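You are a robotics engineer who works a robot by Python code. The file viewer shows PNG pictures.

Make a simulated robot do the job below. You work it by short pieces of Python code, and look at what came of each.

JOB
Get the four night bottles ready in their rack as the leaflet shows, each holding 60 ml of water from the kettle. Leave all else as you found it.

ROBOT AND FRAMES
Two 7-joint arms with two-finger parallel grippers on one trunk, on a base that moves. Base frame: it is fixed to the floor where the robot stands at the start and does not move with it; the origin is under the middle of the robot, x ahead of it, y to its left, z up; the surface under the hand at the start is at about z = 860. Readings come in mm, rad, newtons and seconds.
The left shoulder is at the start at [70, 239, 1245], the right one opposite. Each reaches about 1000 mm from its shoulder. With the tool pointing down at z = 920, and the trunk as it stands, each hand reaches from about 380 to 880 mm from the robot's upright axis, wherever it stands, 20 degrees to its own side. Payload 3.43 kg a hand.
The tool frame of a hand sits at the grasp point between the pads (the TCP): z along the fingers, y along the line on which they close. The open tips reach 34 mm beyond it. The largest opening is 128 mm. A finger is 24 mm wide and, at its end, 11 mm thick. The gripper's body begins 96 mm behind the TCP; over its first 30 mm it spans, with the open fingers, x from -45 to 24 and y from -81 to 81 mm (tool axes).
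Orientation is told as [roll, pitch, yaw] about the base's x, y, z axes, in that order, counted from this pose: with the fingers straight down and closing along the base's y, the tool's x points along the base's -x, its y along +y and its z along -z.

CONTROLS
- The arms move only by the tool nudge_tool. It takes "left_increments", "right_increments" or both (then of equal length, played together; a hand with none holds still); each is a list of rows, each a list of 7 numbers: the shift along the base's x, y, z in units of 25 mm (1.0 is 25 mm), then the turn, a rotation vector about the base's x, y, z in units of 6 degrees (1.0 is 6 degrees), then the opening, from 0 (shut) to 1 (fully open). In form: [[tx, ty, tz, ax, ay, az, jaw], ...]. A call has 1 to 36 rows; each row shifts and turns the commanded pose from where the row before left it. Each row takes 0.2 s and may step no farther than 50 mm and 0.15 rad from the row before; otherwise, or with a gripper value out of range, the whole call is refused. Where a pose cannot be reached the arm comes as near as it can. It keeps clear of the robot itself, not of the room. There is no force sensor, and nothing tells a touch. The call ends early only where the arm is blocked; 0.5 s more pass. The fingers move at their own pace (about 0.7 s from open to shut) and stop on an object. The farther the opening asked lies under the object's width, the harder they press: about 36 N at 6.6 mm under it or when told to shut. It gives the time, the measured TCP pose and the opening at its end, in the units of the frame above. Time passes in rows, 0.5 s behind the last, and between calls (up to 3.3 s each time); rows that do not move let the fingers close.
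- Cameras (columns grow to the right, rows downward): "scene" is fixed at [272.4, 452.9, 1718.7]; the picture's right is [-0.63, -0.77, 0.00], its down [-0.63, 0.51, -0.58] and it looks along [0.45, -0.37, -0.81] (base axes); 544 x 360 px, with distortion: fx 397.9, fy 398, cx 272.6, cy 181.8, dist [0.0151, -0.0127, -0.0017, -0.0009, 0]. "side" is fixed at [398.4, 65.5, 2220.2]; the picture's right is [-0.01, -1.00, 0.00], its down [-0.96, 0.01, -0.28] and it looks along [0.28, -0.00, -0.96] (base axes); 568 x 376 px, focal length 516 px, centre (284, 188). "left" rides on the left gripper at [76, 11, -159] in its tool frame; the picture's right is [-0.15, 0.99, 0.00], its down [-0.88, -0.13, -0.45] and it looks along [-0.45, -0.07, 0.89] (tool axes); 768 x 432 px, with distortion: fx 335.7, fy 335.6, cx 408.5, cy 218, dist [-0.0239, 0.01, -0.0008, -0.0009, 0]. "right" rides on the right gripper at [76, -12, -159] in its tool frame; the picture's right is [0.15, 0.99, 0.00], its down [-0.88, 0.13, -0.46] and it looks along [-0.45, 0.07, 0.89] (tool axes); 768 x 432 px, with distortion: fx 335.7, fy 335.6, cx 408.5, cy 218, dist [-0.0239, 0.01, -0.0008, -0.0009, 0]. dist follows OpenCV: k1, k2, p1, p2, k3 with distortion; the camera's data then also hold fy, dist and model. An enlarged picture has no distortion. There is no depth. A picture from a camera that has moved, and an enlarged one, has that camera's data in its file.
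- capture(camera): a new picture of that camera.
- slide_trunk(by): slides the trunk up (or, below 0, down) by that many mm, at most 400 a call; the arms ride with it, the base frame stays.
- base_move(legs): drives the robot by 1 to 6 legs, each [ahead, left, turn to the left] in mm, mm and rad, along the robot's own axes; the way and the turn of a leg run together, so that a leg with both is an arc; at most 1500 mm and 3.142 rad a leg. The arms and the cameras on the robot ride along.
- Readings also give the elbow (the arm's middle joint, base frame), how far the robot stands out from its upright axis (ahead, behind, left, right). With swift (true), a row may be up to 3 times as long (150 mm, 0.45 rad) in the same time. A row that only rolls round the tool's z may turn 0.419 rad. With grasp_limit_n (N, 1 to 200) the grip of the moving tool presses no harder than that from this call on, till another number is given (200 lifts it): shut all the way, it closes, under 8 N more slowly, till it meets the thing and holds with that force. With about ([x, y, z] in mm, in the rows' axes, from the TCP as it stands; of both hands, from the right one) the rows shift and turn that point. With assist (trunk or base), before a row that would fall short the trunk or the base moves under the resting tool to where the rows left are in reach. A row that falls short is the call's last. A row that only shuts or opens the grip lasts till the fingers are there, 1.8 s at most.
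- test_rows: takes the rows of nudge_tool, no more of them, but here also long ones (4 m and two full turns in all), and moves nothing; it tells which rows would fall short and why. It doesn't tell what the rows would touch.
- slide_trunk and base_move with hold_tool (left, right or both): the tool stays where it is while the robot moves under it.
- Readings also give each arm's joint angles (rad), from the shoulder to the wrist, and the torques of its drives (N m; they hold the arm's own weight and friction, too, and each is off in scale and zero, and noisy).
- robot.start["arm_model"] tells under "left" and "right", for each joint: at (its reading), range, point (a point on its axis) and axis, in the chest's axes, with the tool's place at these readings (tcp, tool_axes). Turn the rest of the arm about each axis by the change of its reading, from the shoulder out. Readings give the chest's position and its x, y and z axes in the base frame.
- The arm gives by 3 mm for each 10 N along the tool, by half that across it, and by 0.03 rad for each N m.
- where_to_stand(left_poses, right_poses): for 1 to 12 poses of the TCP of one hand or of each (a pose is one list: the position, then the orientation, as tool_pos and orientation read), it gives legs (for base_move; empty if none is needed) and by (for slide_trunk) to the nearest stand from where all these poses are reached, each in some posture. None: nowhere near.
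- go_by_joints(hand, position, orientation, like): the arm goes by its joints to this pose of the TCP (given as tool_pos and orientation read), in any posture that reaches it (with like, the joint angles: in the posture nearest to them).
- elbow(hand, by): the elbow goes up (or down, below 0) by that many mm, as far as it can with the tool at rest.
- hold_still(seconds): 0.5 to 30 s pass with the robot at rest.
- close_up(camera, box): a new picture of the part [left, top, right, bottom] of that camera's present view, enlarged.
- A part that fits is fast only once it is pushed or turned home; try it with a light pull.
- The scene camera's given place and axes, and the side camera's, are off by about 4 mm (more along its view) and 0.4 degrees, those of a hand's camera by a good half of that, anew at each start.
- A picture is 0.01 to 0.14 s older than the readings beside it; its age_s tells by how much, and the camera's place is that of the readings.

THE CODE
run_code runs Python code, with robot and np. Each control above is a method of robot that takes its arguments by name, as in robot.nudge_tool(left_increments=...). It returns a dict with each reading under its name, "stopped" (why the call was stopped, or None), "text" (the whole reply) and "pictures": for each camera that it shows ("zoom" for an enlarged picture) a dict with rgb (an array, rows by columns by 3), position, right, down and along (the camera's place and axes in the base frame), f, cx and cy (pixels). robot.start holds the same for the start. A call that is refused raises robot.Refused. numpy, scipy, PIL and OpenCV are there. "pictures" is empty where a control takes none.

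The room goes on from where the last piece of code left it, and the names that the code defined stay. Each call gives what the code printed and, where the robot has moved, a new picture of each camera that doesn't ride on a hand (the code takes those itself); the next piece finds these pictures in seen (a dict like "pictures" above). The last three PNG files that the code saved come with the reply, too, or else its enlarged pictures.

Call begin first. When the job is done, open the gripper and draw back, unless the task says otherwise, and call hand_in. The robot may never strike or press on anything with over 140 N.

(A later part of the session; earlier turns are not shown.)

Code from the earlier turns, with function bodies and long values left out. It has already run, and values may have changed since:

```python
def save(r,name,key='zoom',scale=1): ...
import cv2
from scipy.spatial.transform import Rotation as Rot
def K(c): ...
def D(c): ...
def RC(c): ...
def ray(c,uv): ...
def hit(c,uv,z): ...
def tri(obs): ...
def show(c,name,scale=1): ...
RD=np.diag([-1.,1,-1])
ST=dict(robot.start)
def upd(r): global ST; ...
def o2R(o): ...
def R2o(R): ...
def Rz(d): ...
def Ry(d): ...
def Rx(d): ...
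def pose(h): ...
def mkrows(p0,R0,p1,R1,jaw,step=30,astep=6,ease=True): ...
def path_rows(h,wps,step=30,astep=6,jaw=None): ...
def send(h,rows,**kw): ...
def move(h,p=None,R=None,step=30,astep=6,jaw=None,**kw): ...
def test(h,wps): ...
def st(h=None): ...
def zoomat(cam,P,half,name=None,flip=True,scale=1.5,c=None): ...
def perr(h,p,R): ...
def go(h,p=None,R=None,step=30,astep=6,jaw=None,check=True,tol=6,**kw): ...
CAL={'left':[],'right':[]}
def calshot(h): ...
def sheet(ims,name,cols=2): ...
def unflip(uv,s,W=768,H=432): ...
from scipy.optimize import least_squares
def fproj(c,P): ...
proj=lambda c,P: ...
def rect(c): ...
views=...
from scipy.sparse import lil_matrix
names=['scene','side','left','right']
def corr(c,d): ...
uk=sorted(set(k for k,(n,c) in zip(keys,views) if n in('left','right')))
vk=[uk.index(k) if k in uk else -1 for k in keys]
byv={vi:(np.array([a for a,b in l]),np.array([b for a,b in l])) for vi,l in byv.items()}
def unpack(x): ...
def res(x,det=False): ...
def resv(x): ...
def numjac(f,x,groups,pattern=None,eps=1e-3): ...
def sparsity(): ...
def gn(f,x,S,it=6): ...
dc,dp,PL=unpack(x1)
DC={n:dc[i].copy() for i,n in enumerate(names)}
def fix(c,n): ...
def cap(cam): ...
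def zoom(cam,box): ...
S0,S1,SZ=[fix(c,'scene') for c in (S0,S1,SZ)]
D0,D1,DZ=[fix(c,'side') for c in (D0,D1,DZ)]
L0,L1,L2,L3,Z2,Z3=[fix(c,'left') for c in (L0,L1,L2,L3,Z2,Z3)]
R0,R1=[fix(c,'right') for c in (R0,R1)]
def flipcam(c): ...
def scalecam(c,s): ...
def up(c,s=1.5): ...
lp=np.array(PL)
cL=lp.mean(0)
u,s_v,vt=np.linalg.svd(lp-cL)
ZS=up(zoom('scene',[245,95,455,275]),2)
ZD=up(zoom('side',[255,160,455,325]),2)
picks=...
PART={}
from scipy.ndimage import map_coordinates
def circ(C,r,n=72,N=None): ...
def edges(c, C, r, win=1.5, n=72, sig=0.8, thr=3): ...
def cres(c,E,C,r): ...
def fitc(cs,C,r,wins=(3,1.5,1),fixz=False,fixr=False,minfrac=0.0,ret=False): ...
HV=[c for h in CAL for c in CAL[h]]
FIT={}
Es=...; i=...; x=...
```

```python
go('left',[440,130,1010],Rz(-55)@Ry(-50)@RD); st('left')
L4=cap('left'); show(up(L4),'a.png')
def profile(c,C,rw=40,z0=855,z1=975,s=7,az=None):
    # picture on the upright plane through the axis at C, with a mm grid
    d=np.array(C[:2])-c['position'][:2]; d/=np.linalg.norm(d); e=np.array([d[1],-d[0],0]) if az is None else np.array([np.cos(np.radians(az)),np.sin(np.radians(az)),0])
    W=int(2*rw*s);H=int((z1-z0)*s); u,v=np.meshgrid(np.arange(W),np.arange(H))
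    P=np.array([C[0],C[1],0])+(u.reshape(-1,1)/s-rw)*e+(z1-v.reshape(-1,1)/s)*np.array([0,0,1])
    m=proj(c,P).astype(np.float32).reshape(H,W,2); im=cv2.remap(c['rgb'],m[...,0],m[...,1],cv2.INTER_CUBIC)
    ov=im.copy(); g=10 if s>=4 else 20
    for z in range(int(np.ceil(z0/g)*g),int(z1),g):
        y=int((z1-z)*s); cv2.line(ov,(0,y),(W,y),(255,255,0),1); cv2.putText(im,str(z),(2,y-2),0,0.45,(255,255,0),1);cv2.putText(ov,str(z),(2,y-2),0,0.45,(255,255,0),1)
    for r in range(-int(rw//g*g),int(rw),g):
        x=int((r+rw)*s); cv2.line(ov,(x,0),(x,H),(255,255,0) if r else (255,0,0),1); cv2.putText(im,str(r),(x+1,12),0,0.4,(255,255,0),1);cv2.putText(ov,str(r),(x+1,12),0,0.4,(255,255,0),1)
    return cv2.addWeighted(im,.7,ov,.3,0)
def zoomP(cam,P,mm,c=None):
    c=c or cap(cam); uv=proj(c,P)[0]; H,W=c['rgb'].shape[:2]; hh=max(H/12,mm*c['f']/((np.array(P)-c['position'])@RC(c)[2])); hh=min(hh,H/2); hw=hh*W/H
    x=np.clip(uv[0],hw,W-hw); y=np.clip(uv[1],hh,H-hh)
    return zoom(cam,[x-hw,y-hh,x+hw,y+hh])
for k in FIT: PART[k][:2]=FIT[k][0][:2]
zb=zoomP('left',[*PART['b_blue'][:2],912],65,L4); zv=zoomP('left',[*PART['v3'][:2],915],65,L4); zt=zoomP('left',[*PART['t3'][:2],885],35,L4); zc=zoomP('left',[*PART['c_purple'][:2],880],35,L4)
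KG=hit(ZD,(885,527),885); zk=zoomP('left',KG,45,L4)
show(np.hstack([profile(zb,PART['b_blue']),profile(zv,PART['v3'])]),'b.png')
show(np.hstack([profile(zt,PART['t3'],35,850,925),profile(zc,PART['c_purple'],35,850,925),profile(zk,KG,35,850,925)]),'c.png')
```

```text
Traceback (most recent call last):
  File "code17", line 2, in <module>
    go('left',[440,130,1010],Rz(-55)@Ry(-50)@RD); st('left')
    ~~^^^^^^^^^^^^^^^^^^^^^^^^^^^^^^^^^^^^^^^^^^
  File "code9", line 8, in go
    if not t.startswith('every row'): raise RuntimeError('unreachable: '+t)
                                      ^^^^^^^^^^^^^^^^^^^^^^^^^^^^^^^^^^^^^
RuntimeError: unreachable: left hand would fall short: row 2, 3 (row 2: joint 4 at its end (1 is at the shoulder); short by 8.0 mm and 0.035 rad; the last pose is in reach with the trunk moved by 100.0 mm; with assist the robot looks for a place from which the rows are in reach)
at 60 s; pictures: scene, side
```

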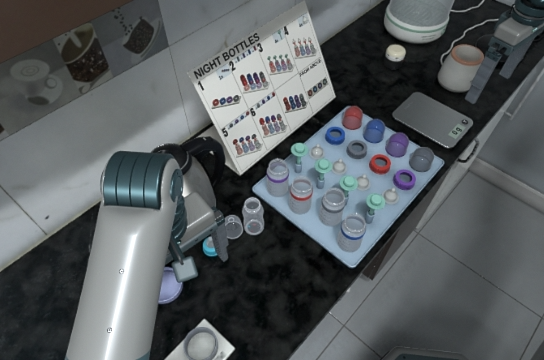

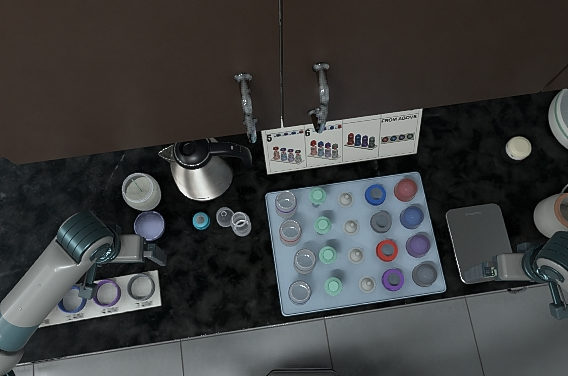

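```python
def profile(c,C,rw=40,z0=855,z1=975,s=7,az=None):
    d=np.array(C[:2])-c['position'][:2]; d/=np.linalg.norm(d); e=np.array([d[1],-d[0],0]) if az is None else np.array([np.cos(np.radians(az)),np.sin(np.radians(az)),0])
    W=int(2*rw*s);H=int((z1-z0)*s); u,v=np.meshgrid(np.arange(W),np.arange(H))
    P=np.array([C[0],C[1],0])+(u.reshape(-1,1)/s-rw)*e+(z1-v.reshape(-1,1)/s)*np.array([0,0,1])
    m=proj(c,P).astype(np.float32).reshape(H,W,2); im=cv2.remap(c['rgb'],m[...,0],m[...,1],cv2.INTER_CUBIC)
    ov=im.copy(); g=10 if s>=4 else 20
    for z in range(int(np.ceil(z0/g)*g),int(z1),g):
        y=int((z1-z)*s); cv2.line(ov,(0,y),(W,y),(255,255,0),1)
        for q in(im,ov): cv2.putText(q,str(z),(2,y-2),0,0.45,(255,255,0),1)
    for r in range(-int(rw//g*g),int(rw),g):
        x=int((r+rw)*s); cv2.line(ov,(x,0),(x,H),(255,255,0) if r else (255,0,0),1)
        for q in(im,ov): cv2.putText(q,str(r),(x+1,12),0,0.4,(255,255,0),1)
    return cv2.addWeighted(im,.7,ov,.3,0)
def zoomP(cam,P,mm,c=None):
    c=c or cap(cam); uv=proj(c,P)[0]; H,W=c['rgb'].shape[:2]; hh=max(H/12,mm*c['f']/((np.array(P)-c['position'])@RC(c)[2])); hh=min(hh,H/2); hw=hh*W/H
    x=np.clip(uv[0],hw,W-hw); y=np.clip(uv[1],hh,H-hh)
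    return zoom(cam,[x-hw,y-hh,x+hw,y+hh])
for k in FIT: PART[k][:2]=FIT[k][0][:2]
go('left',[440,100,1005],Rz(-60)@Ry(-48)@RD); st('left')
L4=cap('left'); show(up(L4),'a.png')
zb=zoomP('left',[*PART['b_blue'][:2],912],65,L4); zv=zoomP('left',[*PART['v3'][:2],915],65,L4); zt=zoomP('left',[*PART['t3'][:2],885],35,L4); zc=zoomP('left',[*PART['c_purple'][:2],880],35,L4)
KG=hit(ZD,(885,527),885); zk=zoomP('left',KG,45,L4)
show(np.hstack([profile(zb,PART['b_blue']),profile(zv,PART['v3'])]),'b.png')
show(np.hstack([profile(zt,PART['t3'],35,850,925),profile(zc,PART['c_purple'],35,850,925),profile(zk,KG,35,850,925)]),'c.png')
```

```text
Traceback (most recent call last):
  File "code18", line 20, in <module>
    go('left',[440,100,1005],Rz(-60)@Ry(-48)@RD); st('left')
    ~~^^^^^^^^^^^^^^^^^^^^^^^^^^^^^^^^^^^^^^^^^^
  File "code9", line 8, in go
    if not t.startswith('every row'): raise RuntimeError('unreachable: '+t)
                                      ^^^^^^^^^^^^^^^^^^^^^^^^^^^^^^^^^^^^^
RuntimeError: unreachable: left hand would fall short: row 3 (row 3: joint 4 at its end (1 is at the shoulder); short by 77.0 mm and 0.297 rad; the last pose is in reach with the trunk moved by 50.0 mm; with assist the robot looks for a place from which the rows are in reach)
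at 60 s; pictures: scene, side
```

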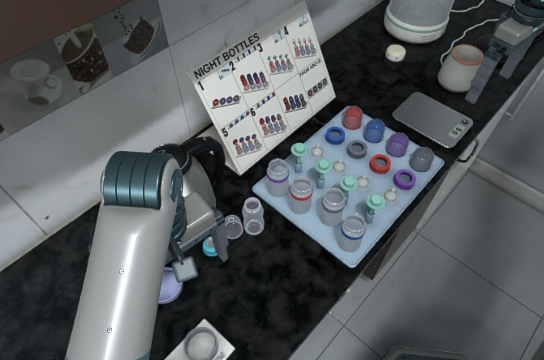

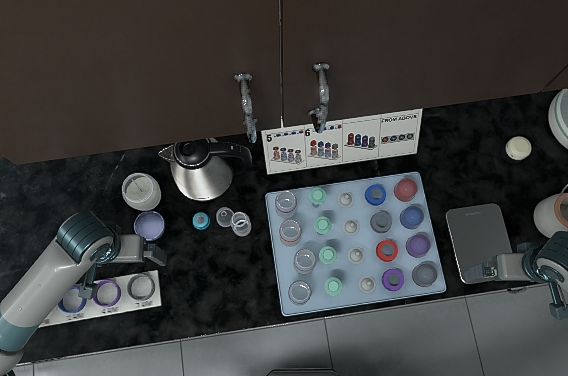

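```python
r=upd(robot.slide_trunk(by=100)); st()
go('left',[440,130,1005],Rz(-57)@Ry(-48)@RD); st('left')
L4=cap('left'); show(up(L4),'a.png')
zb=zoomP('left',[*PART['b_blue'][:2],912],65,L4); zv=zoomP('left',[*PART['v3'][:2],915],65,L4); zt=zoomP('left',[*PART['t3'][:2],885],35,L4); zc=zoomP('left',[*PART['c_purple'][:2],880],35,L4)
KG=hit(ZD,(885,527),885); zk=zoomP('left',KG,45,L4)
show(np.hstack([profile(zb,PART['b_blue']),profile(zv,PART['v3'])]),'b.png')
show(np.hstack([profile(zt,PART['t3'],35,850,925),profile(zc,PART['c_purple'],35,850,925),profile(zk,KG,35,850,925)]),'c.png')
```

```text
left [ 561.1  398.9 1231. ] [-0.1  0.2  0.4] w 128.2 elb [300.4, 599.3, 1371.0] q [1.637, 1.072, -1.325, 1.822, 1.682, -1.854, 0.775]
right [ 519.6 -399.5 1230.2] [ 0.3  0.1 -0.3] w 128.2 elb [261.7, -622.8, 1405.7] q [1.869, 1.157, -1.616, 1.953, -1.368, 1.731, -2.328]
left [ 440.   128.9 1005.1] [  0.6 -48.  -57.6] w 128.2 elb [250.7, 600.3, 1201.4] q [0.874, 1.07, -1.452, 2.463, 0.548, -0.764, 0.581]
at 65 s; pictures: scene, side, a.png, b.png, c.png
```

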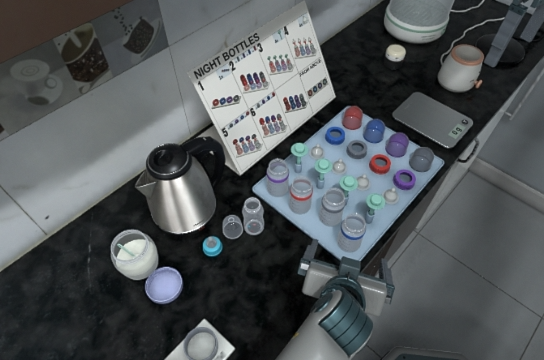

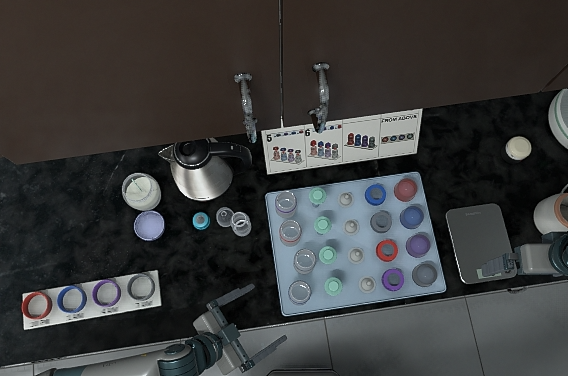

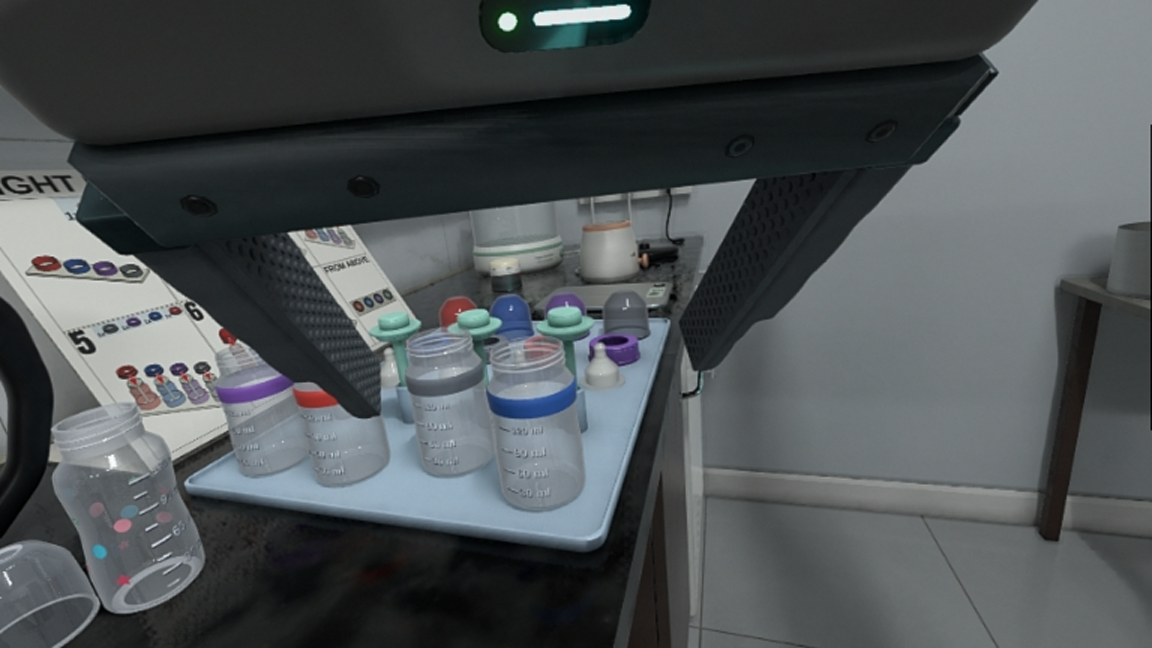

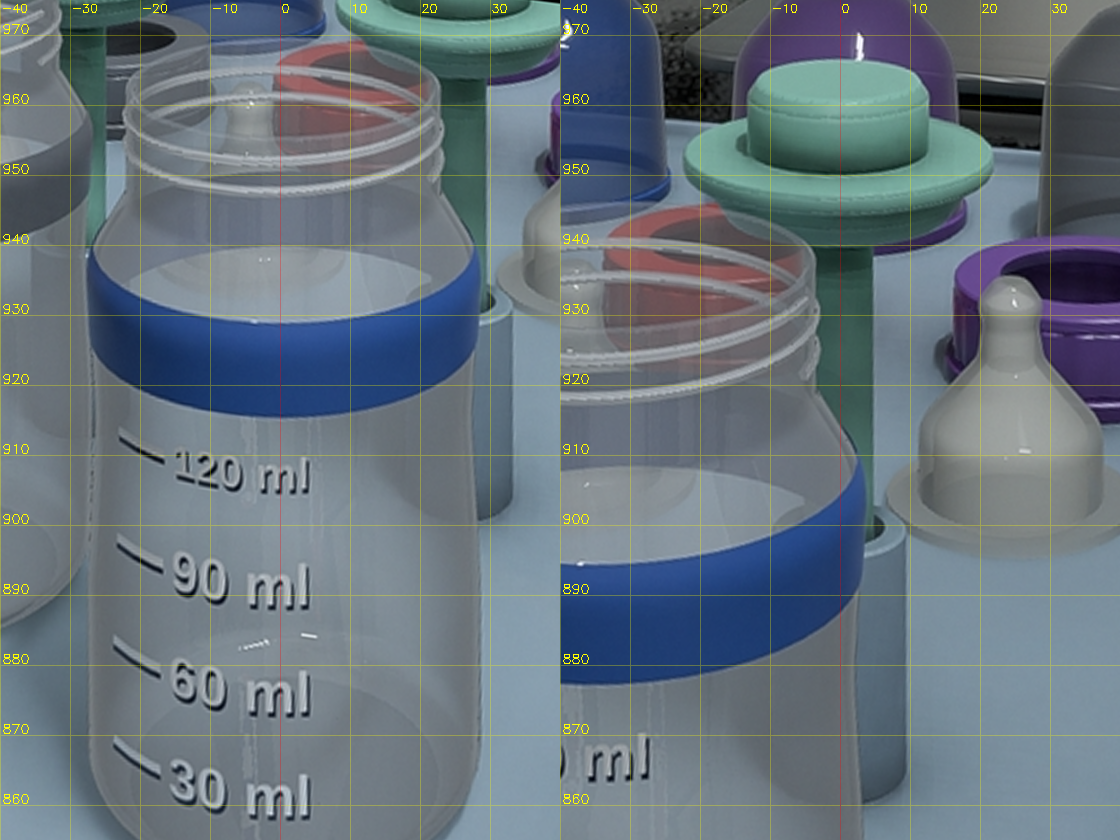

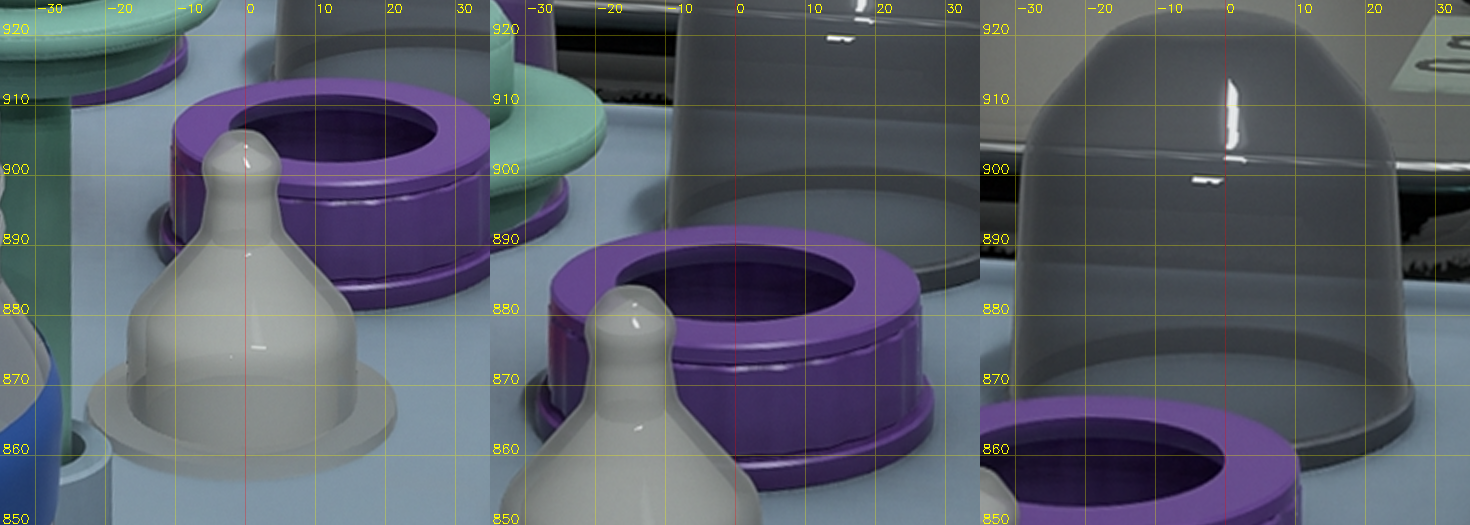

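```python
RV=[];ims=[]
for p,R in [([480,400,1080],Rz(0)@Ry(-10)@RD),([520,560,1030],Rz(10)@RD),([470,560,1020],Rz(40)@Ry(-20)@RD),([470,520,1020],Rz(10)@Ry(-25)@RD)]:
    try:
        go('left',p,R); c=cap('left'); RV.append(c); ims.append(up(c,1)['rgb'])
    except RuntimeError as e: print(p,str(e)[:300])
sheet(ims,'a.png'); st('left')
RING={}
for k,uv in zip(['red','blue','purple','grey'],[(36,304),(71,298),(106,292),(142,286)]):
    RING[k]=hit(D1,uv,890); print(k,RING[k])
zr=zoomP('left',RING['purple'],50); show(profile(zr,RING['purple'],50,840,915,8),'b.png')
```

```text
left [ 469.2  520.7 1019.4] [  0.3 -25.3   9.9] w 128.2 elb [94.5, 667.2, 1340.5] q [1.016, 1.592, -1.381, 2.206, 0.969, -0.998, 0.988]
red [483.326 693.828 890.   ]
blue [497.41  607.008 890.   ]
purple [511.58  519.652 890.   ]
grey [525.816 429.207 890.   ]
at 74 s; pictures: scene, side, a.png, b.png
```

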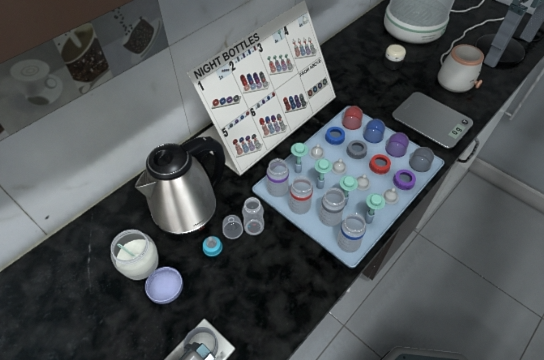

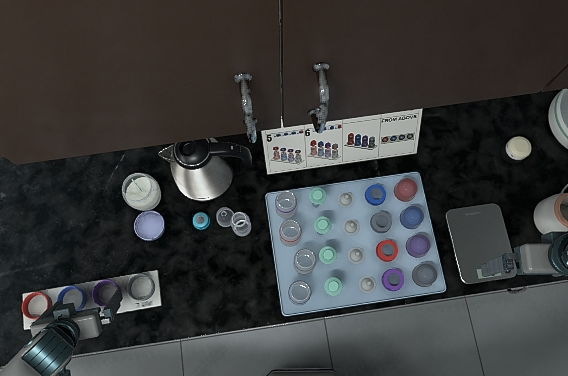

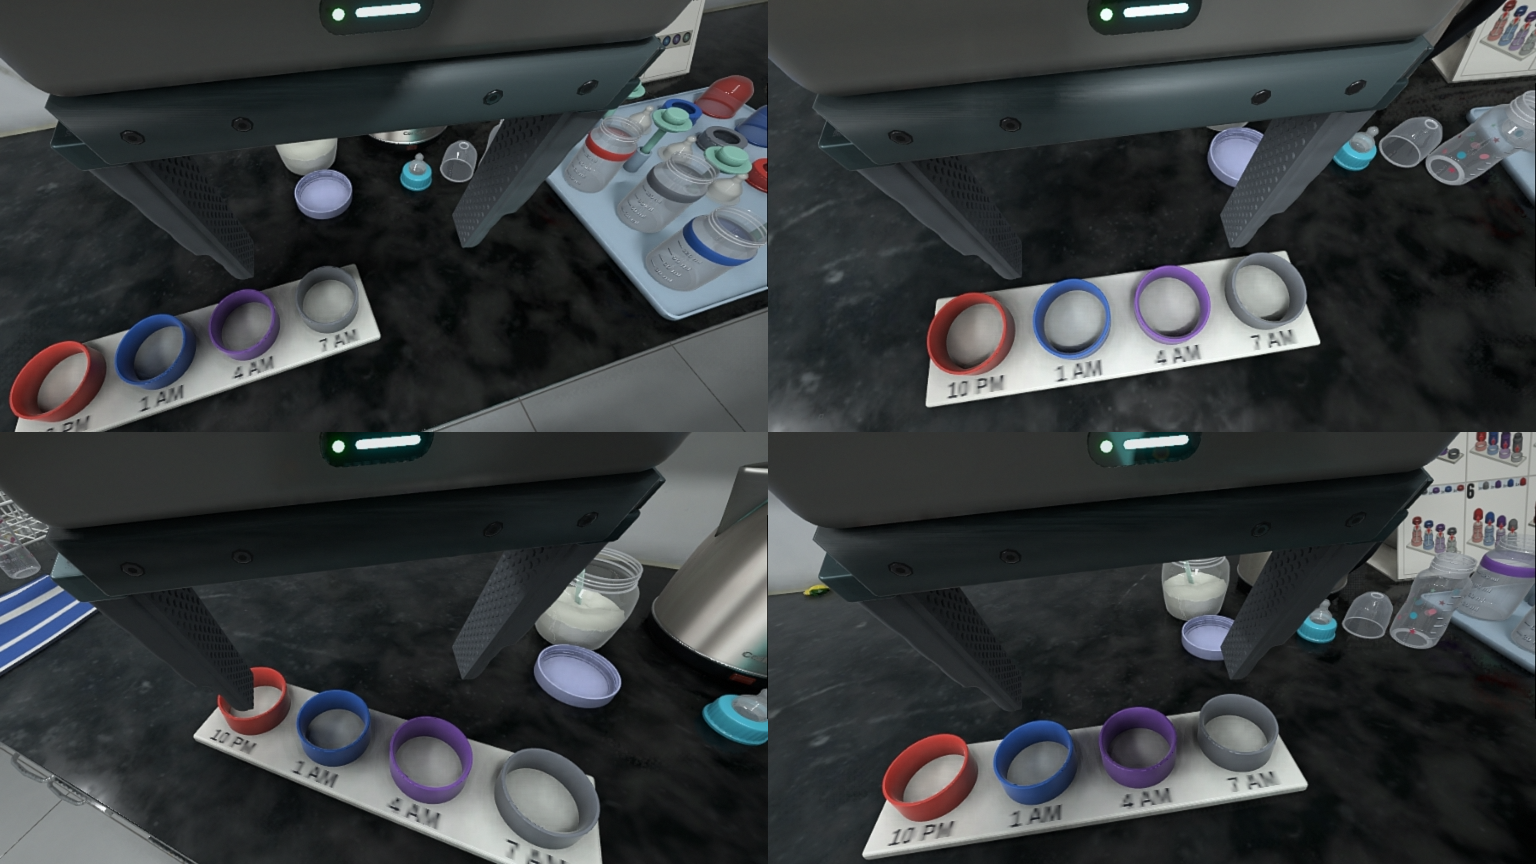

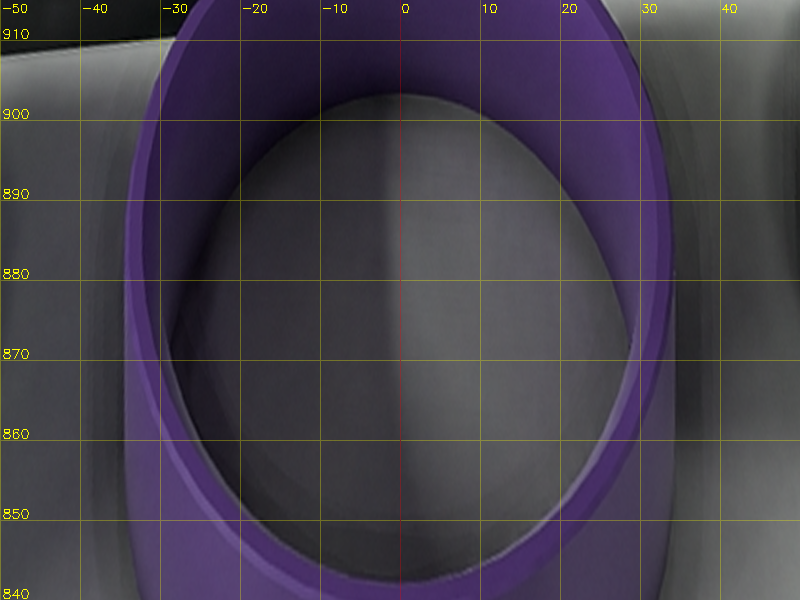

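```python
def draw(c,items,s=1):
    c=scalecam(c,s) if s!=1 else c
    im=c['rgb'].copy()
    for it in items:
        P=it[0] if isinstance(it,tuple) else it; col=it[1] if isinstance(it,tuple) else (255,255,0)
        for u in proj(c,P):
            if 0<=u[0]<im.shape[1] and 0<=u[1]<im.shape[0]: cv2.circle(im,(int(round(u[0]*16)),int(round(u[1]*16))),14,col,-1,cv2.LINE_AA,4)
    return im
RF={}
for k in RING:
    x,i=fitc(RV,[*RING[k][:2],866],30,wins=(2.5,1.2,1)); x2,i2=fitc(RV,[*RING[k][:2],890],34,wins=(2.5,1.2,1)); print(k,x.round(2),i,x2.round(2),i2); RF[k]=(x,x2)
its=[circ(RF[k][0][:3],RF[k][0][3],36) for k in RF]+[(circ(RF[k][1][:3],RF[k][1][3],36),(0,255,0)) for k in RF]
show(draw(up(RV[3],2.5),its)[600:1080,200:1450],'a.png'); show(draw(up(RV[1],2.5),its)[550:1030,300:1450],'b.png')
```

```text
red [480.91 693.18 867.97  30.75] (4, 188, 0.75) [481.95 695.02 893.68  33.19] (4, 133, 0.72)
blue [499.29 611.03 857.46  32.35] (4, 224, 0.77) [496.42 608.43 893.69  32.77] (4, 218, 0.8)
purple [508.94 519.45 869.32  29.21] (4, 214, 0.67) [511.2  518.99 894.47  32.53] (4, 243, 0.76)
grey [526.36 430.61 863.05  31.77] (4, 198, 0.8) [526.05 431.17 893.12  33.55] (4, 234, 0.76)
at 74 s; pictures: a.png, b.png
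```

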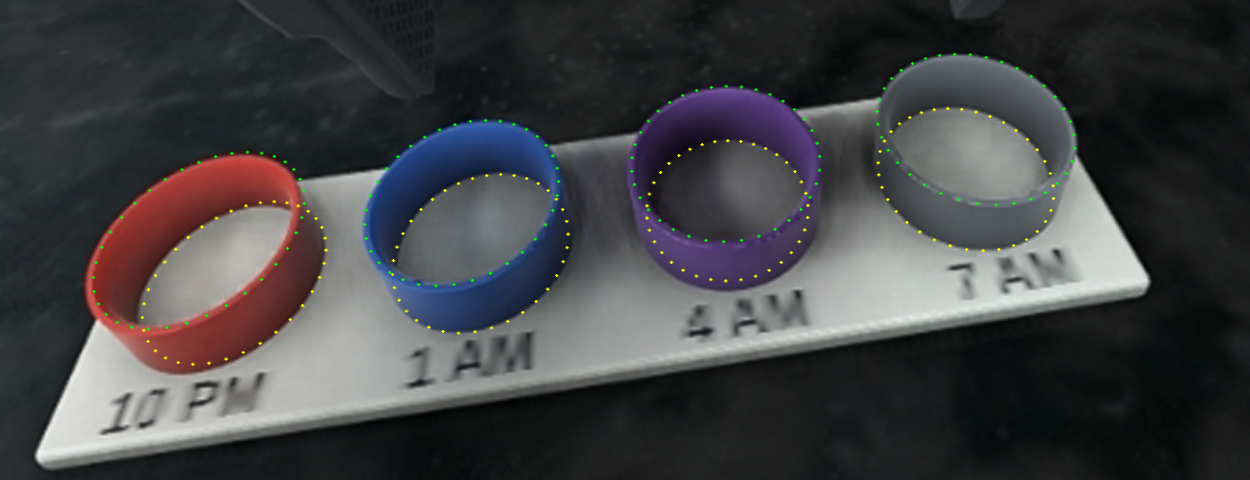

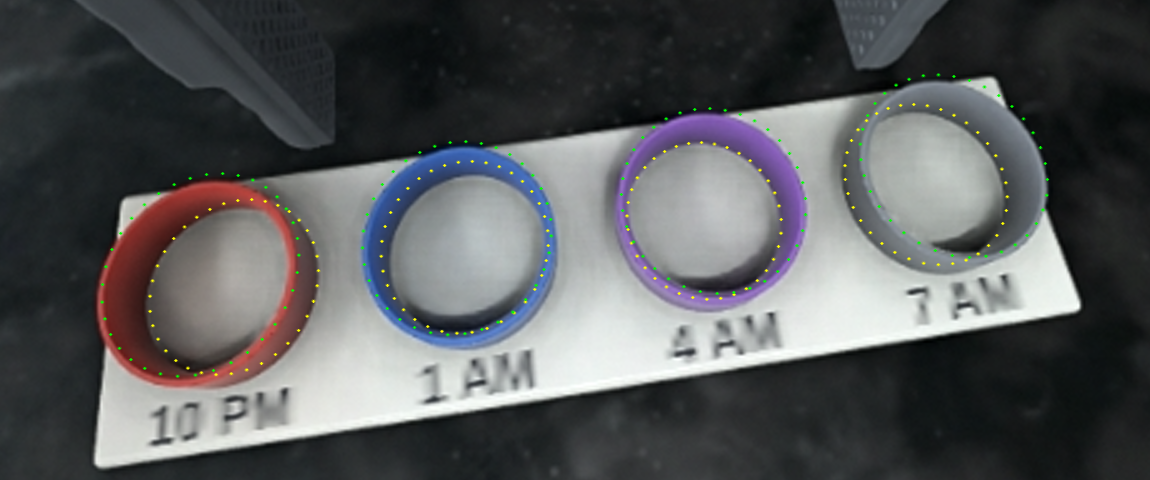

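```python
def rev(C,prof,n=96,N=None):
    C=np.array(C,float); N=np.eye(3) if N is None else N
    return np.vstack([circ(C+N[:,2]*z,r,n,N) for r,z in prof])
def blur(c,sig=0.8):
    if c.get('_fs')!=(sig,id(c['rgb'])): c['_f']=cv2.GaussianBlur(c['rgb'].astype(np.float32),(0,0),sig); c['_fs']=(sig,id(c['rgb']))
    return c['_f']
def search(c,u0,nr,w,thr=3):
    im=blur(c); H,W=im.shape[:2]; ss=np.arange(-w,w+.01,0.25)
    U=u0[:,None,:]+ss[None,:,None]*nr[:,None,:]
    ok=(U[...,0].min(1)>2)&(U[...,0].max(1)<W-3)&(U[...,1].min(1)>2)&(U[...,1].max(1)<H-3)
    V=np.stack([map_coordinates(im[...,k],[U[...,1],U[...,0]],order=1,mode='nearest') for k in range(3)],-1)
    G=np.linalg.norm(V[:,4:]-V[:,:-4],axis=2); j=G.argmax(1); g=G.max(1)
    ok&=(g>thr)&(j>0)&(j<G.shape[1]-1)
    return u0+ss[j+2][:,None]*nr,ok
def hullpts(c,P,n=90):
    u=proj(c,P); h=u[cv2.convexHull(u.astype(np.float32),returnPoints=False)[:,0]]
    seg=np.roll(h,-1,0)-h; L=np.linalg.norm(seg,axis=1); cum=np.r_[0,np.cumsum(L)]
    t=np.linspace(0,cum[-1],n,endpoint=False); i=np.searchsorted(cum,t,side='right')-1
    u0=h[i]+seg[i]*((t-cum[i])/L[i])[:,None]; nr=np.c_[seg[i,1],-seg[i,0]]/L[i][:,None]
    if ((u0-h.mean(0))*nr).sum()<0: nr=-nr
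    return u0,nr
def silfit(cs,model,x0,wins=(3,1.5,1),free=None,mask=None):
    x=np.array(x0,float); free=list(range(len(x))) if free is None else free
    for w in wins:
        Es=[]
        for c in cs:
            P=model(x); dpt=(P.mean(0)-c['position'])@RC(c)[2]
            if dpt<60: continue
            k=c['f']/dpt; u0,nr=hullpts(c,P); E,ok=search(c,u0,nr,max(2.5,w*k))
            if mask is not None: ok&=mask(c,u0,nr)
            if ok.sum()>10: Es.append((c,E[ok],nr[ok],k))
        def f(y,sep=False):
            z=x.copy(); z[free]=y; P=model(z)
            o=[((E*nr).sum(1)-(nr@proj(c,P).T).max(1))/k for c,E,nr,k in Es]
            return o if sep else np.concatenate(o)
        s_=least_squares(f,x[free],loss='cauchy',f_scale=0.35,diff_step=None,x_scale=1.0); x[free]=s_.x
    return x,[(len(o),round(float((abs(o)<0.6).mean()),2)) for o in f(s_.x,True)]
for k in RING:
    x,i=silfit(RV,lambda x:rev([x[0],x[1],0],[(x[2],x[3]),(x[2],x[4])]),[*RING[k][:2],34,866,890]); print(k,x.round(2),i); RF[k]=x
its=[rev([x[0],x[1],0],[(x[2],x[3]),(x[2],x[4])],36) for x in RF.values()]
show(draw(up(RV[3],2.5),its)[600:1080,200:1450],'a.png'); show(draw(up(RV[1],2.5),its)[550:1030,300:1450],'b.png')
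```

```text
red [479.75 693.11  32.97 871.55 896.7 ] [(80, 0.95), (58, 0.47), (71, 0.65), (50, 0.6)]
blue [495.22 607.52  32.96 868.06 894.71] [(78, 0.81), (69, 0.39), (85, 0.59), (85, 0.76)]
purple [509.18 519.42  33.1  871.2  895.71] [(69, 0.74), (87, 0.52), (84, 0.58), (85, 0.53)]
grey [523.94 432.16  33.11 871.16 896.54] [(83, 0.75), (83, 0.16), (86, 0.93), (88, 0.41)]
at 74 s; pictures: a.png, b.png
```

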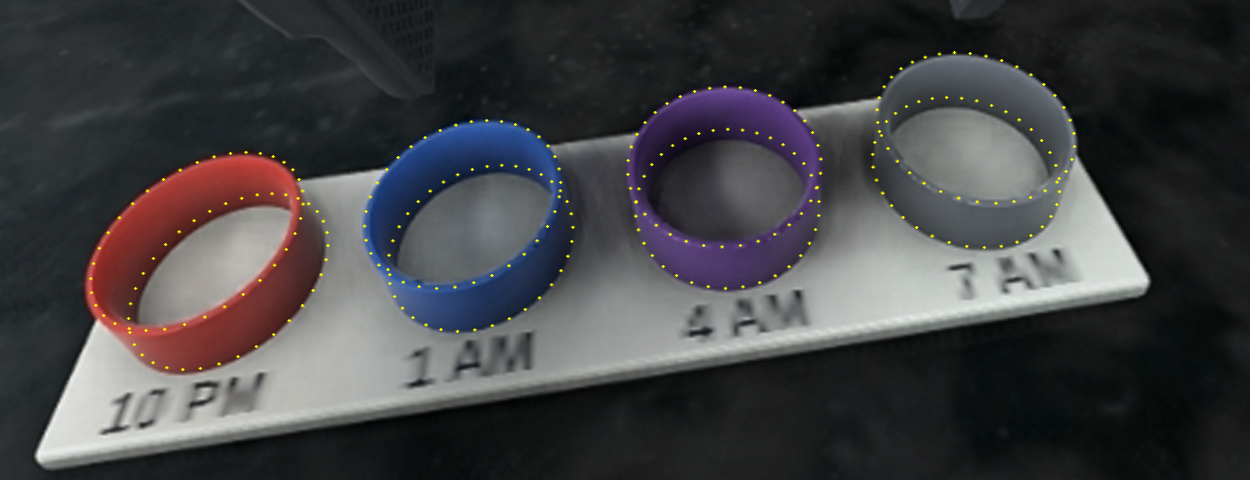

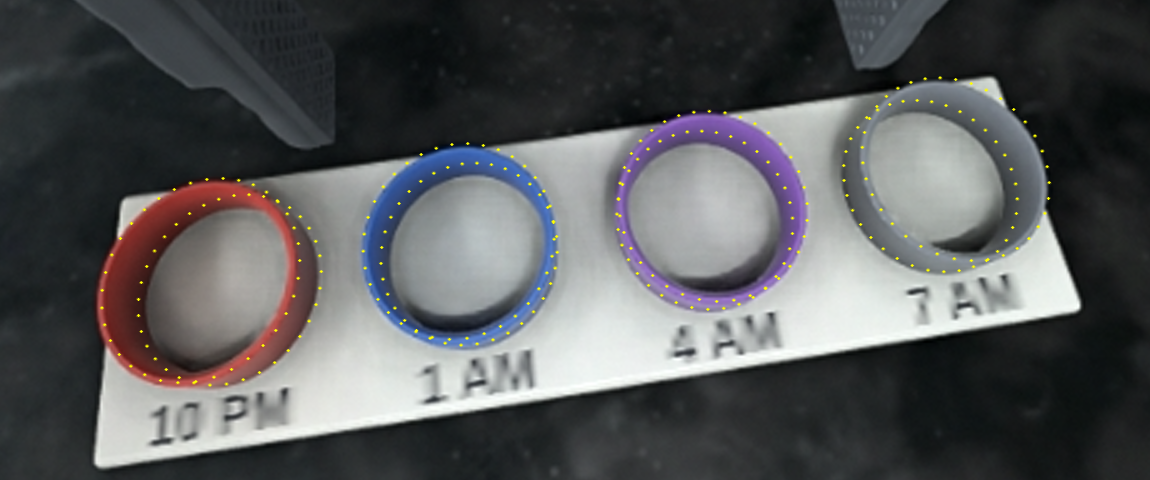

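```python
def rawcam(c):
    c=dict(c); c.update(c.get('raw',{})); return c
views=[(n,rawcam(c)) for n,c in views]
def vkey(c): return tuple(np.round(c['raw']['position'] if 'raw' in c else c['position'],0))
CO=[]  # circle observations
ck=[k for k in FIT if k[0]=='c']
for i,k in enumerate(ck):
    x,Es=FIT[k]
    for c,E in Es:
        e=cres(c,E,x[:3],x[3]); m=abs(e-np.median(e))<1.0
        if m.sum()>40: CO.append((i,c['name'],rawcam(c),E[m][::2]))
uk=uk+[k for k in set(vkey(c) for _,_,c,_ in CO) if k not in uk]; nuk0=len(uk)
NP=len(PL)
def unpack2(x):
    a=24+6*len(uk); return x[:24].reshape(4,6),x[24:a].reshape(-1,6),x[a:a+3*NP].reshape(-1,3),x[a+3*NP:]
def res2(x):
    dc,dp,P,q=unpack2(x); out=[]
    for vi,(pi,uv) in byv.items():
        n,c=views[vi]; c2=corr(c,dc[names.index(n)]+(dp[vk[vi]] if vk[vi]>=0 else 0))
        out.append((fproj(c2,P[pi])-uv).ravel()/0.5)
    for i,n,c,E in CO:
        c2=corr(c,dc[names.index(n)]+dp[uk.index(vkey(c))])
        e=cres(c2,E,[q[2*i],q[2*i+1],q[8]],q[9]); out.append(np.sign(e)*np.sqrt(np.log1p((e/0.5)**2))*0.7)
    pr=np.array([[4,4,6,7,7,7]]*2+[[2.5,2.5,3,4,4,4]]*2)
    out+= [(dc/pr).ravel(),(dp/np.array([.3,.3,.3,.8,.8,.8])).ravel(),((P-PL)/50).ravel()]
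    return np.concatenate(out)
x2=np.r_[dc.ravel(),np.zeros(6*len(uk)),PL.ravel(),np.array([FIT[k][0][:2] for k in ck]).ravel(),884.3,16.9]
n=len(res2(x2)); S=lil_matrix((n,len(x2)),dtype=int); r=0; a=24+6*len(uk)
for vi,(pi,uv) in byv.items():
    k=names.index(views[vi][0])
    for p in pi:
        S[r:r+2,6*k:6*k+6]=1
        if vk[vi]>=0: S[r:r+2,24+6*vk[vi]:30+6*vk[vi]]=1
        S[r:r+2,a+3*p:a+3+3*p]=1; r+=2
for i,nm,c,E in CO:
    k=names.index(nm); j=uk.index(vkey(c)); m=len(E); S[r:r+m,6*k:6*k+6]=1; S[r:r+m,24+6*j:30+6*j]=1; S[r:r+m,a+3*NP:]=1; r+=m
for i in range(a+3*NP): S[r+i,i]=1
x3,H=gn(res2,x2,S,8); dc2,dp2,PL2,q=unpack2(x3); print(); print(dc2); print(q); print(np.sqrt(np.diag(np.linalg.inv(H)))[:24].reshape(4,6))
for k,d in zip(uk,dp2): print(np.array(k),d)
```

```text
5061.5 587.7 551.2 550.7 550.7 550.7 550.7 550.7 
[[ 1.817 -3.527 -2.697 -4.981  1.504  1.843]
 [-1.096  2.162 -3.709 -0.586  1.254 -0.541]
 [-0.125  0.671 -4.316  3.463  2.319  0.161]
 [-0.37   0.199  0.858  1.854  0.642  1.826]]
[ 766.253 -182.575  690.087 -193.193  614.004 -203.76   537.979 -214.398  884.203   16.926]
[[1.513 1.552 1.202 1.441 1.391 0.975]
 [2.584 2.771 1.492 2.022 1.881 0.969]
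 [0.307 0.344 0.369 0.61  0.64  0.663]
 [0.292 0.333 0.353 0.644 0.71  0.701]]
[ 362.  498. 1179.] [ 0.208 -0.145 -0.047 -0.778  0.092 -0.665]
[ 378.  314. 1153.] [-0.055  0.076 -0.009  0.181  0.453 -0.57 ]
[ 439.  372. 1178.] [-0.06  -0.354 -0.115 -1.306 -0.099  0.707]
[ 453. -135. 1135.] [ 0.063  0.423 -0.576  1.226 -0.527  0.049]
[ 480.  135. 1159.] [-0.182 -0.286  0.073  0.201  0.952 -0.734]
[ 496.  302. 1182.] [ 0.067  0.432  0.225  0.693 -0.507  0.977]
[ 504. -160. 1191.] [-0.13   0.116  0.296  0.02   0.41   0.007]
[ 518.  -70. 1214.] [ 0.273 -0.037  0.335  0.136 -0.833 -0.328]
[ 520. -346. 1165.] [ 0.393 -0.015  0.083 -0.003 -1.005  0.217]
[ 523.   12. 1189.] [-0.269  0.016 -0.335  0.031  1.065 -0.416]
[ 531.  -92. 1229.] [-0.264  0.261  0.283  0.279  0.153  0.507]
[ 540.   26. 1204.] [-0.319  0.241  0.431  0.202  0.389 -0.332]
[ 543.  -51. 1230.] [ 0.192  0.251  0.062  0.879 -0.501 -0.045]
[ 544.  -76. 1229.] [ 0.129 -0.186  0.011 -0.197 -0.275  0.709]
[ 571. -222. 1228.] [-0.019 -0.238 -0.145 -0.32   0.634 -0.364]
[ 572.   41. 1230.] [ 0.089 -0.204 -0.515 -0.178 -0.683  0.573]
[ 578. -144. 1219.] [-0.122 -0.338 -0.091 -0.855  0.398 -0.213]
at 74 s; pictures: none, as the robot has not moved
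```

```python
DC={n:dc2[i].copy() for i,n in enumerate(names)}
S0,S1,SZ,ZS0=[fix(c,'scene') for c in (S0,S1,SZ,S1)]; D0,D1,DZ=[fix(c,'side') for c in (D0,D1,DZ)]
L0,L1,L2,L3,L4,Z2,Z3=[fix(c,'left') for c in (L0,L1,L2,L3,L4,Z2,Z3)]; R0,R1=[fix(c,'right') for c in (R0,R1)]
for h in CAL: CAL[h]=[fix(c,h) for c in CAL[h]]
RV=[fix(c,'left') for c in RV]
def rest(t=0.5): return upd(robot.hold_still(seconds=t))
go('left',[560,430,1150],Rz(0)@Ry(-40)@RD)
go('left',[600,400,1300],Rz(-15)@Ry(-85)@RD); rest(); st('left')
L5=up(cap('left')); show(L5,'a.png')
ZH=up(zoom('side',[200,40,360,150]),2); show(ZH,'b.png')
```

```text
left [ 603.1  400.8 1299.9] [ -0.4 -85.1 -14.4] w 128.2 elb [107.9, 668.0, 1347.2] q [1.045, 1.56, -1.141, 2.321, -0.017, -0.506, 1.557]
at 79 s; pictures: scene, side, a.png, b.png
```

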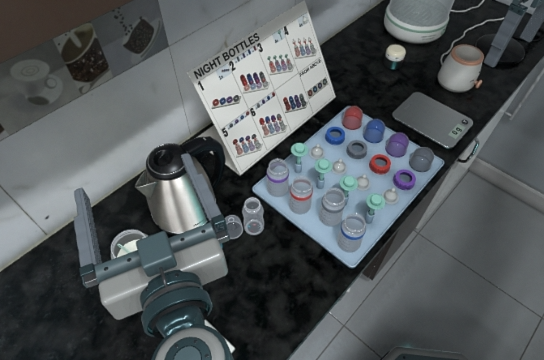

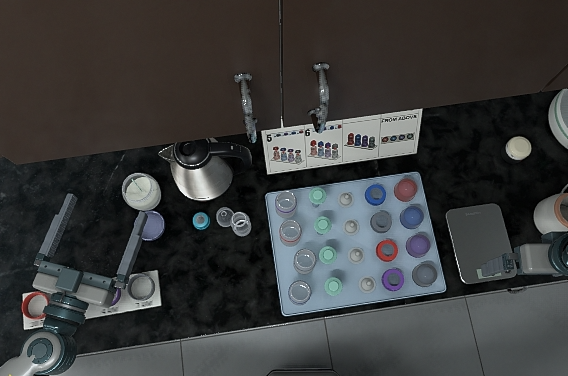

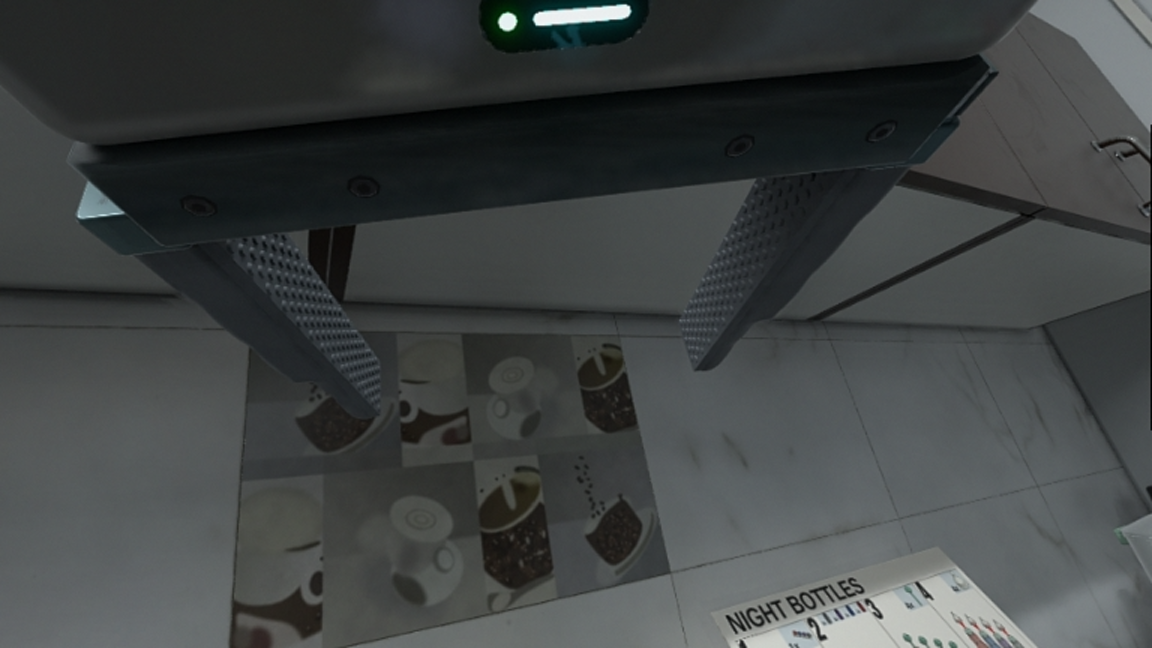

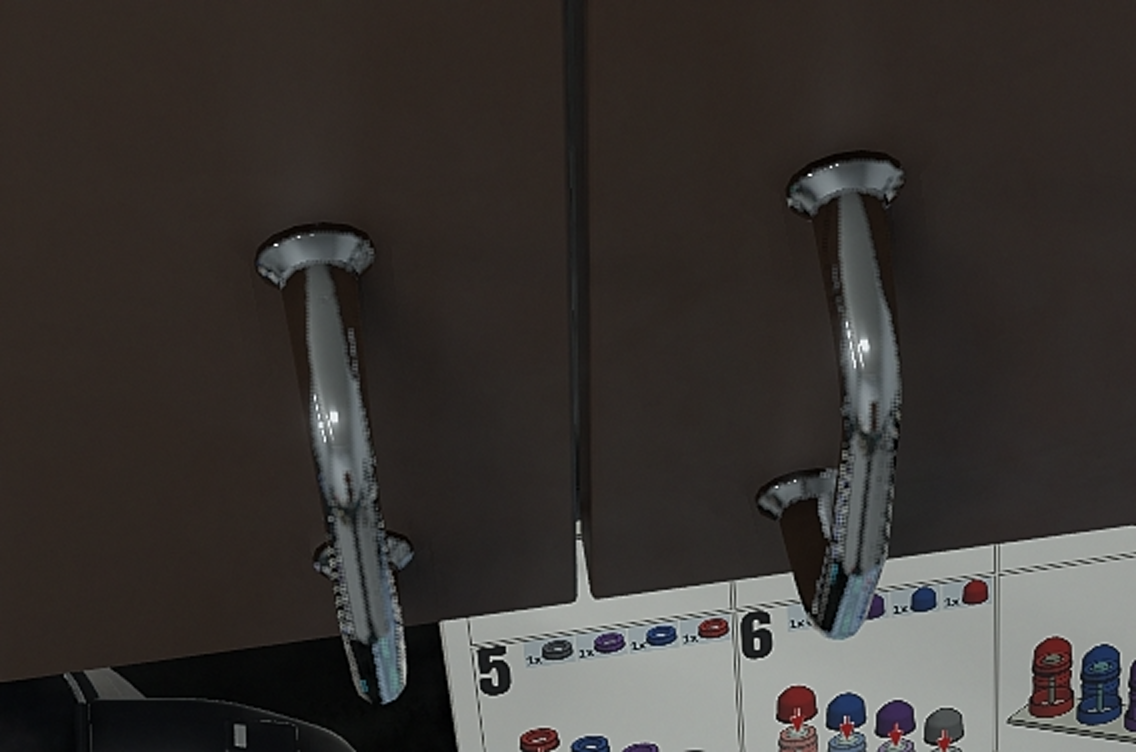

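```python
nrm=np.cross(ray(ZH,(0,682)),ray(ZH,(1135,525)))
for uv in [(905,172),(1040,206),(1150,232)]:
    d=ray(L5,uv); t=((ZH['position']-L5['position'])@nrm)/(d@nrm); print('cupboard edge',L5['position']+t*d)
AM=robot.start['arm_model']
def fk(h,q,chest=None):
    m=AM[h]; cp,cA=chest if chest else (np.array(ST['chest position']),np.array(ST['chest axes']).T)
    R=np.eye(3); t=np.zeros(3); pts=[];axs=[]
    for i in range(7):
        p=np.array(m['point'][i]); a=np.array(m['axis'][i]); a=a/np.linalg.norm(a)
        pts.append(R@p+t); axs.append(R@a)
        Ri=cv2.Rodrigues(a*(q[i]-m['at'][i]))[0]; t=t+R@(p-Ri@p); R=R@Ri
    T=R@np.array(m['tcp'])+t; RT=R@np.array(m['tool_axes']).T
    return cp+cA@T,cA@RT,cp+np.array(pts)@cA.T,np.array(axs)@cA.T
for h in('left','right'):
    T,RT,pts,axs=fk(h,ST[h+'_joint angles']); print(T-pose(h)[0],np.degrees(Rot.from_matrix(RT@pose(h)[1].T).as_rotvec()),pts[3],ST[h+'_elbow'])
print(pts)
go('left',[640,330,1150],Rz(-15)@Ry(-40)@RD)
# kettle views
KV=[]
for p,R in [([690,200,1110],Rz(0)@Ry(-30)@RD),([760,170,1110],Rz(0)@Ry(-8)@RD),([680,90,1090],Rz(30)@Ry(-35)@RD)]:
    print(test('left',[(p,R)]))
```

```text
cupboard edge [ 715.21   -33.286 1497.009]
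cupboard edge [ 752.451 -301.765 1497.681]
cupboard edge [ 797.382 -629.42  1499.729]
[-4.244 -1.777  1.934] [ 0.08  -0.179  0.171] [ 105.936  666.536 1346.024] [107.9, 668.0, 1347.2]
[-3.958 -1.03   1.853] [ 0.2   -0.183  0.086] [ 263.66  -619.637 1405.88 ] [264.1, -618.9, 1408.6]
[[  69.401 -164.3   1350.55 ]
 [  69.401 -240.4   1350.465]
 [ 118.997 -358.08  1364.982]
 [ 263.66  -619.637 1405.88 ]
 [ 359.467 -565.492 1429.656]
 [ 515.325 -402.042 1466.849]
 [ 515.472 -401.531 1411.85 ]]
every row is in reach
every row is in reach
every row is in reach
at 82 s; pictures: scene, side
```

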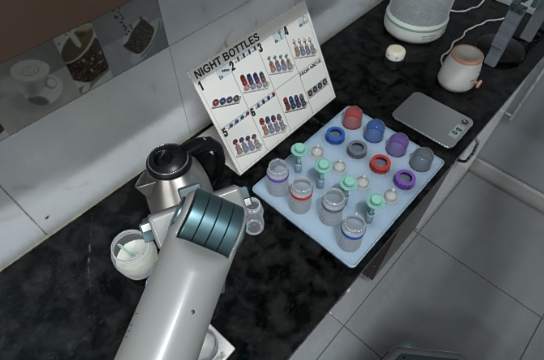

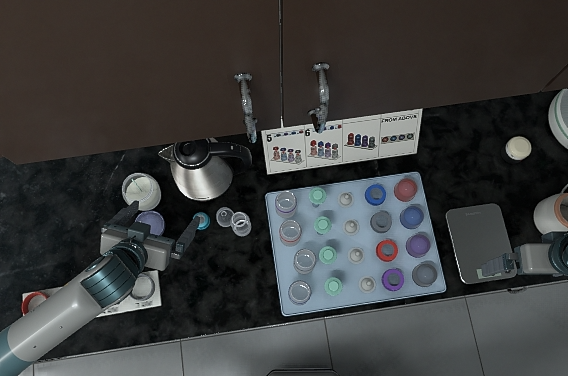

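```python
KV=[];ims=[]
for p,R in [([680,210,1110],Rz(0)@Ry(-40)@RD),([820,190,1135],Rz(5)@Ry(0)@RD),([740,70,1090],Rz(45)@Ry(-35)@RD)]:
    try:
        go('left',p,R); rest(); c=cap('left'); z=zoomP('left',[850,200,975],115,c); KV.append(up(z,1.5)); st('left')
    except RuntimeError as e: print(str(e)[:300])
for c,n in zip(KV,'abc'): show(c,n+'.png')
```

```text
left [ 682.6  209.4 1108.3] [  0.2 -40.   -0.2] w 128.2 elb [383.6, 515.9, 1254.6] q [1.25, 0.771, -1.311, 2.053, 0.721, -1.464, 1.229]
left [ 820.7  188.5 1135.5] [ 0.  -0.1  5.4] w 128.2 elb [495.3, 300.2, 1340.5] q [1.517, 0.213, -1.267, 0.663, 1.304, -1.7, 0.518]
left [ 737.2   69.9 1089.1] [  0.  -35.   44.6] w 128.2 elb [491.1, 285.5, 1279.3] q [1.395, 0.178, -1.475, 1.415, 0.813, -1.843, 1.915]
at 91 s; pictures: scene, side, a.png, b.png, c.png
```

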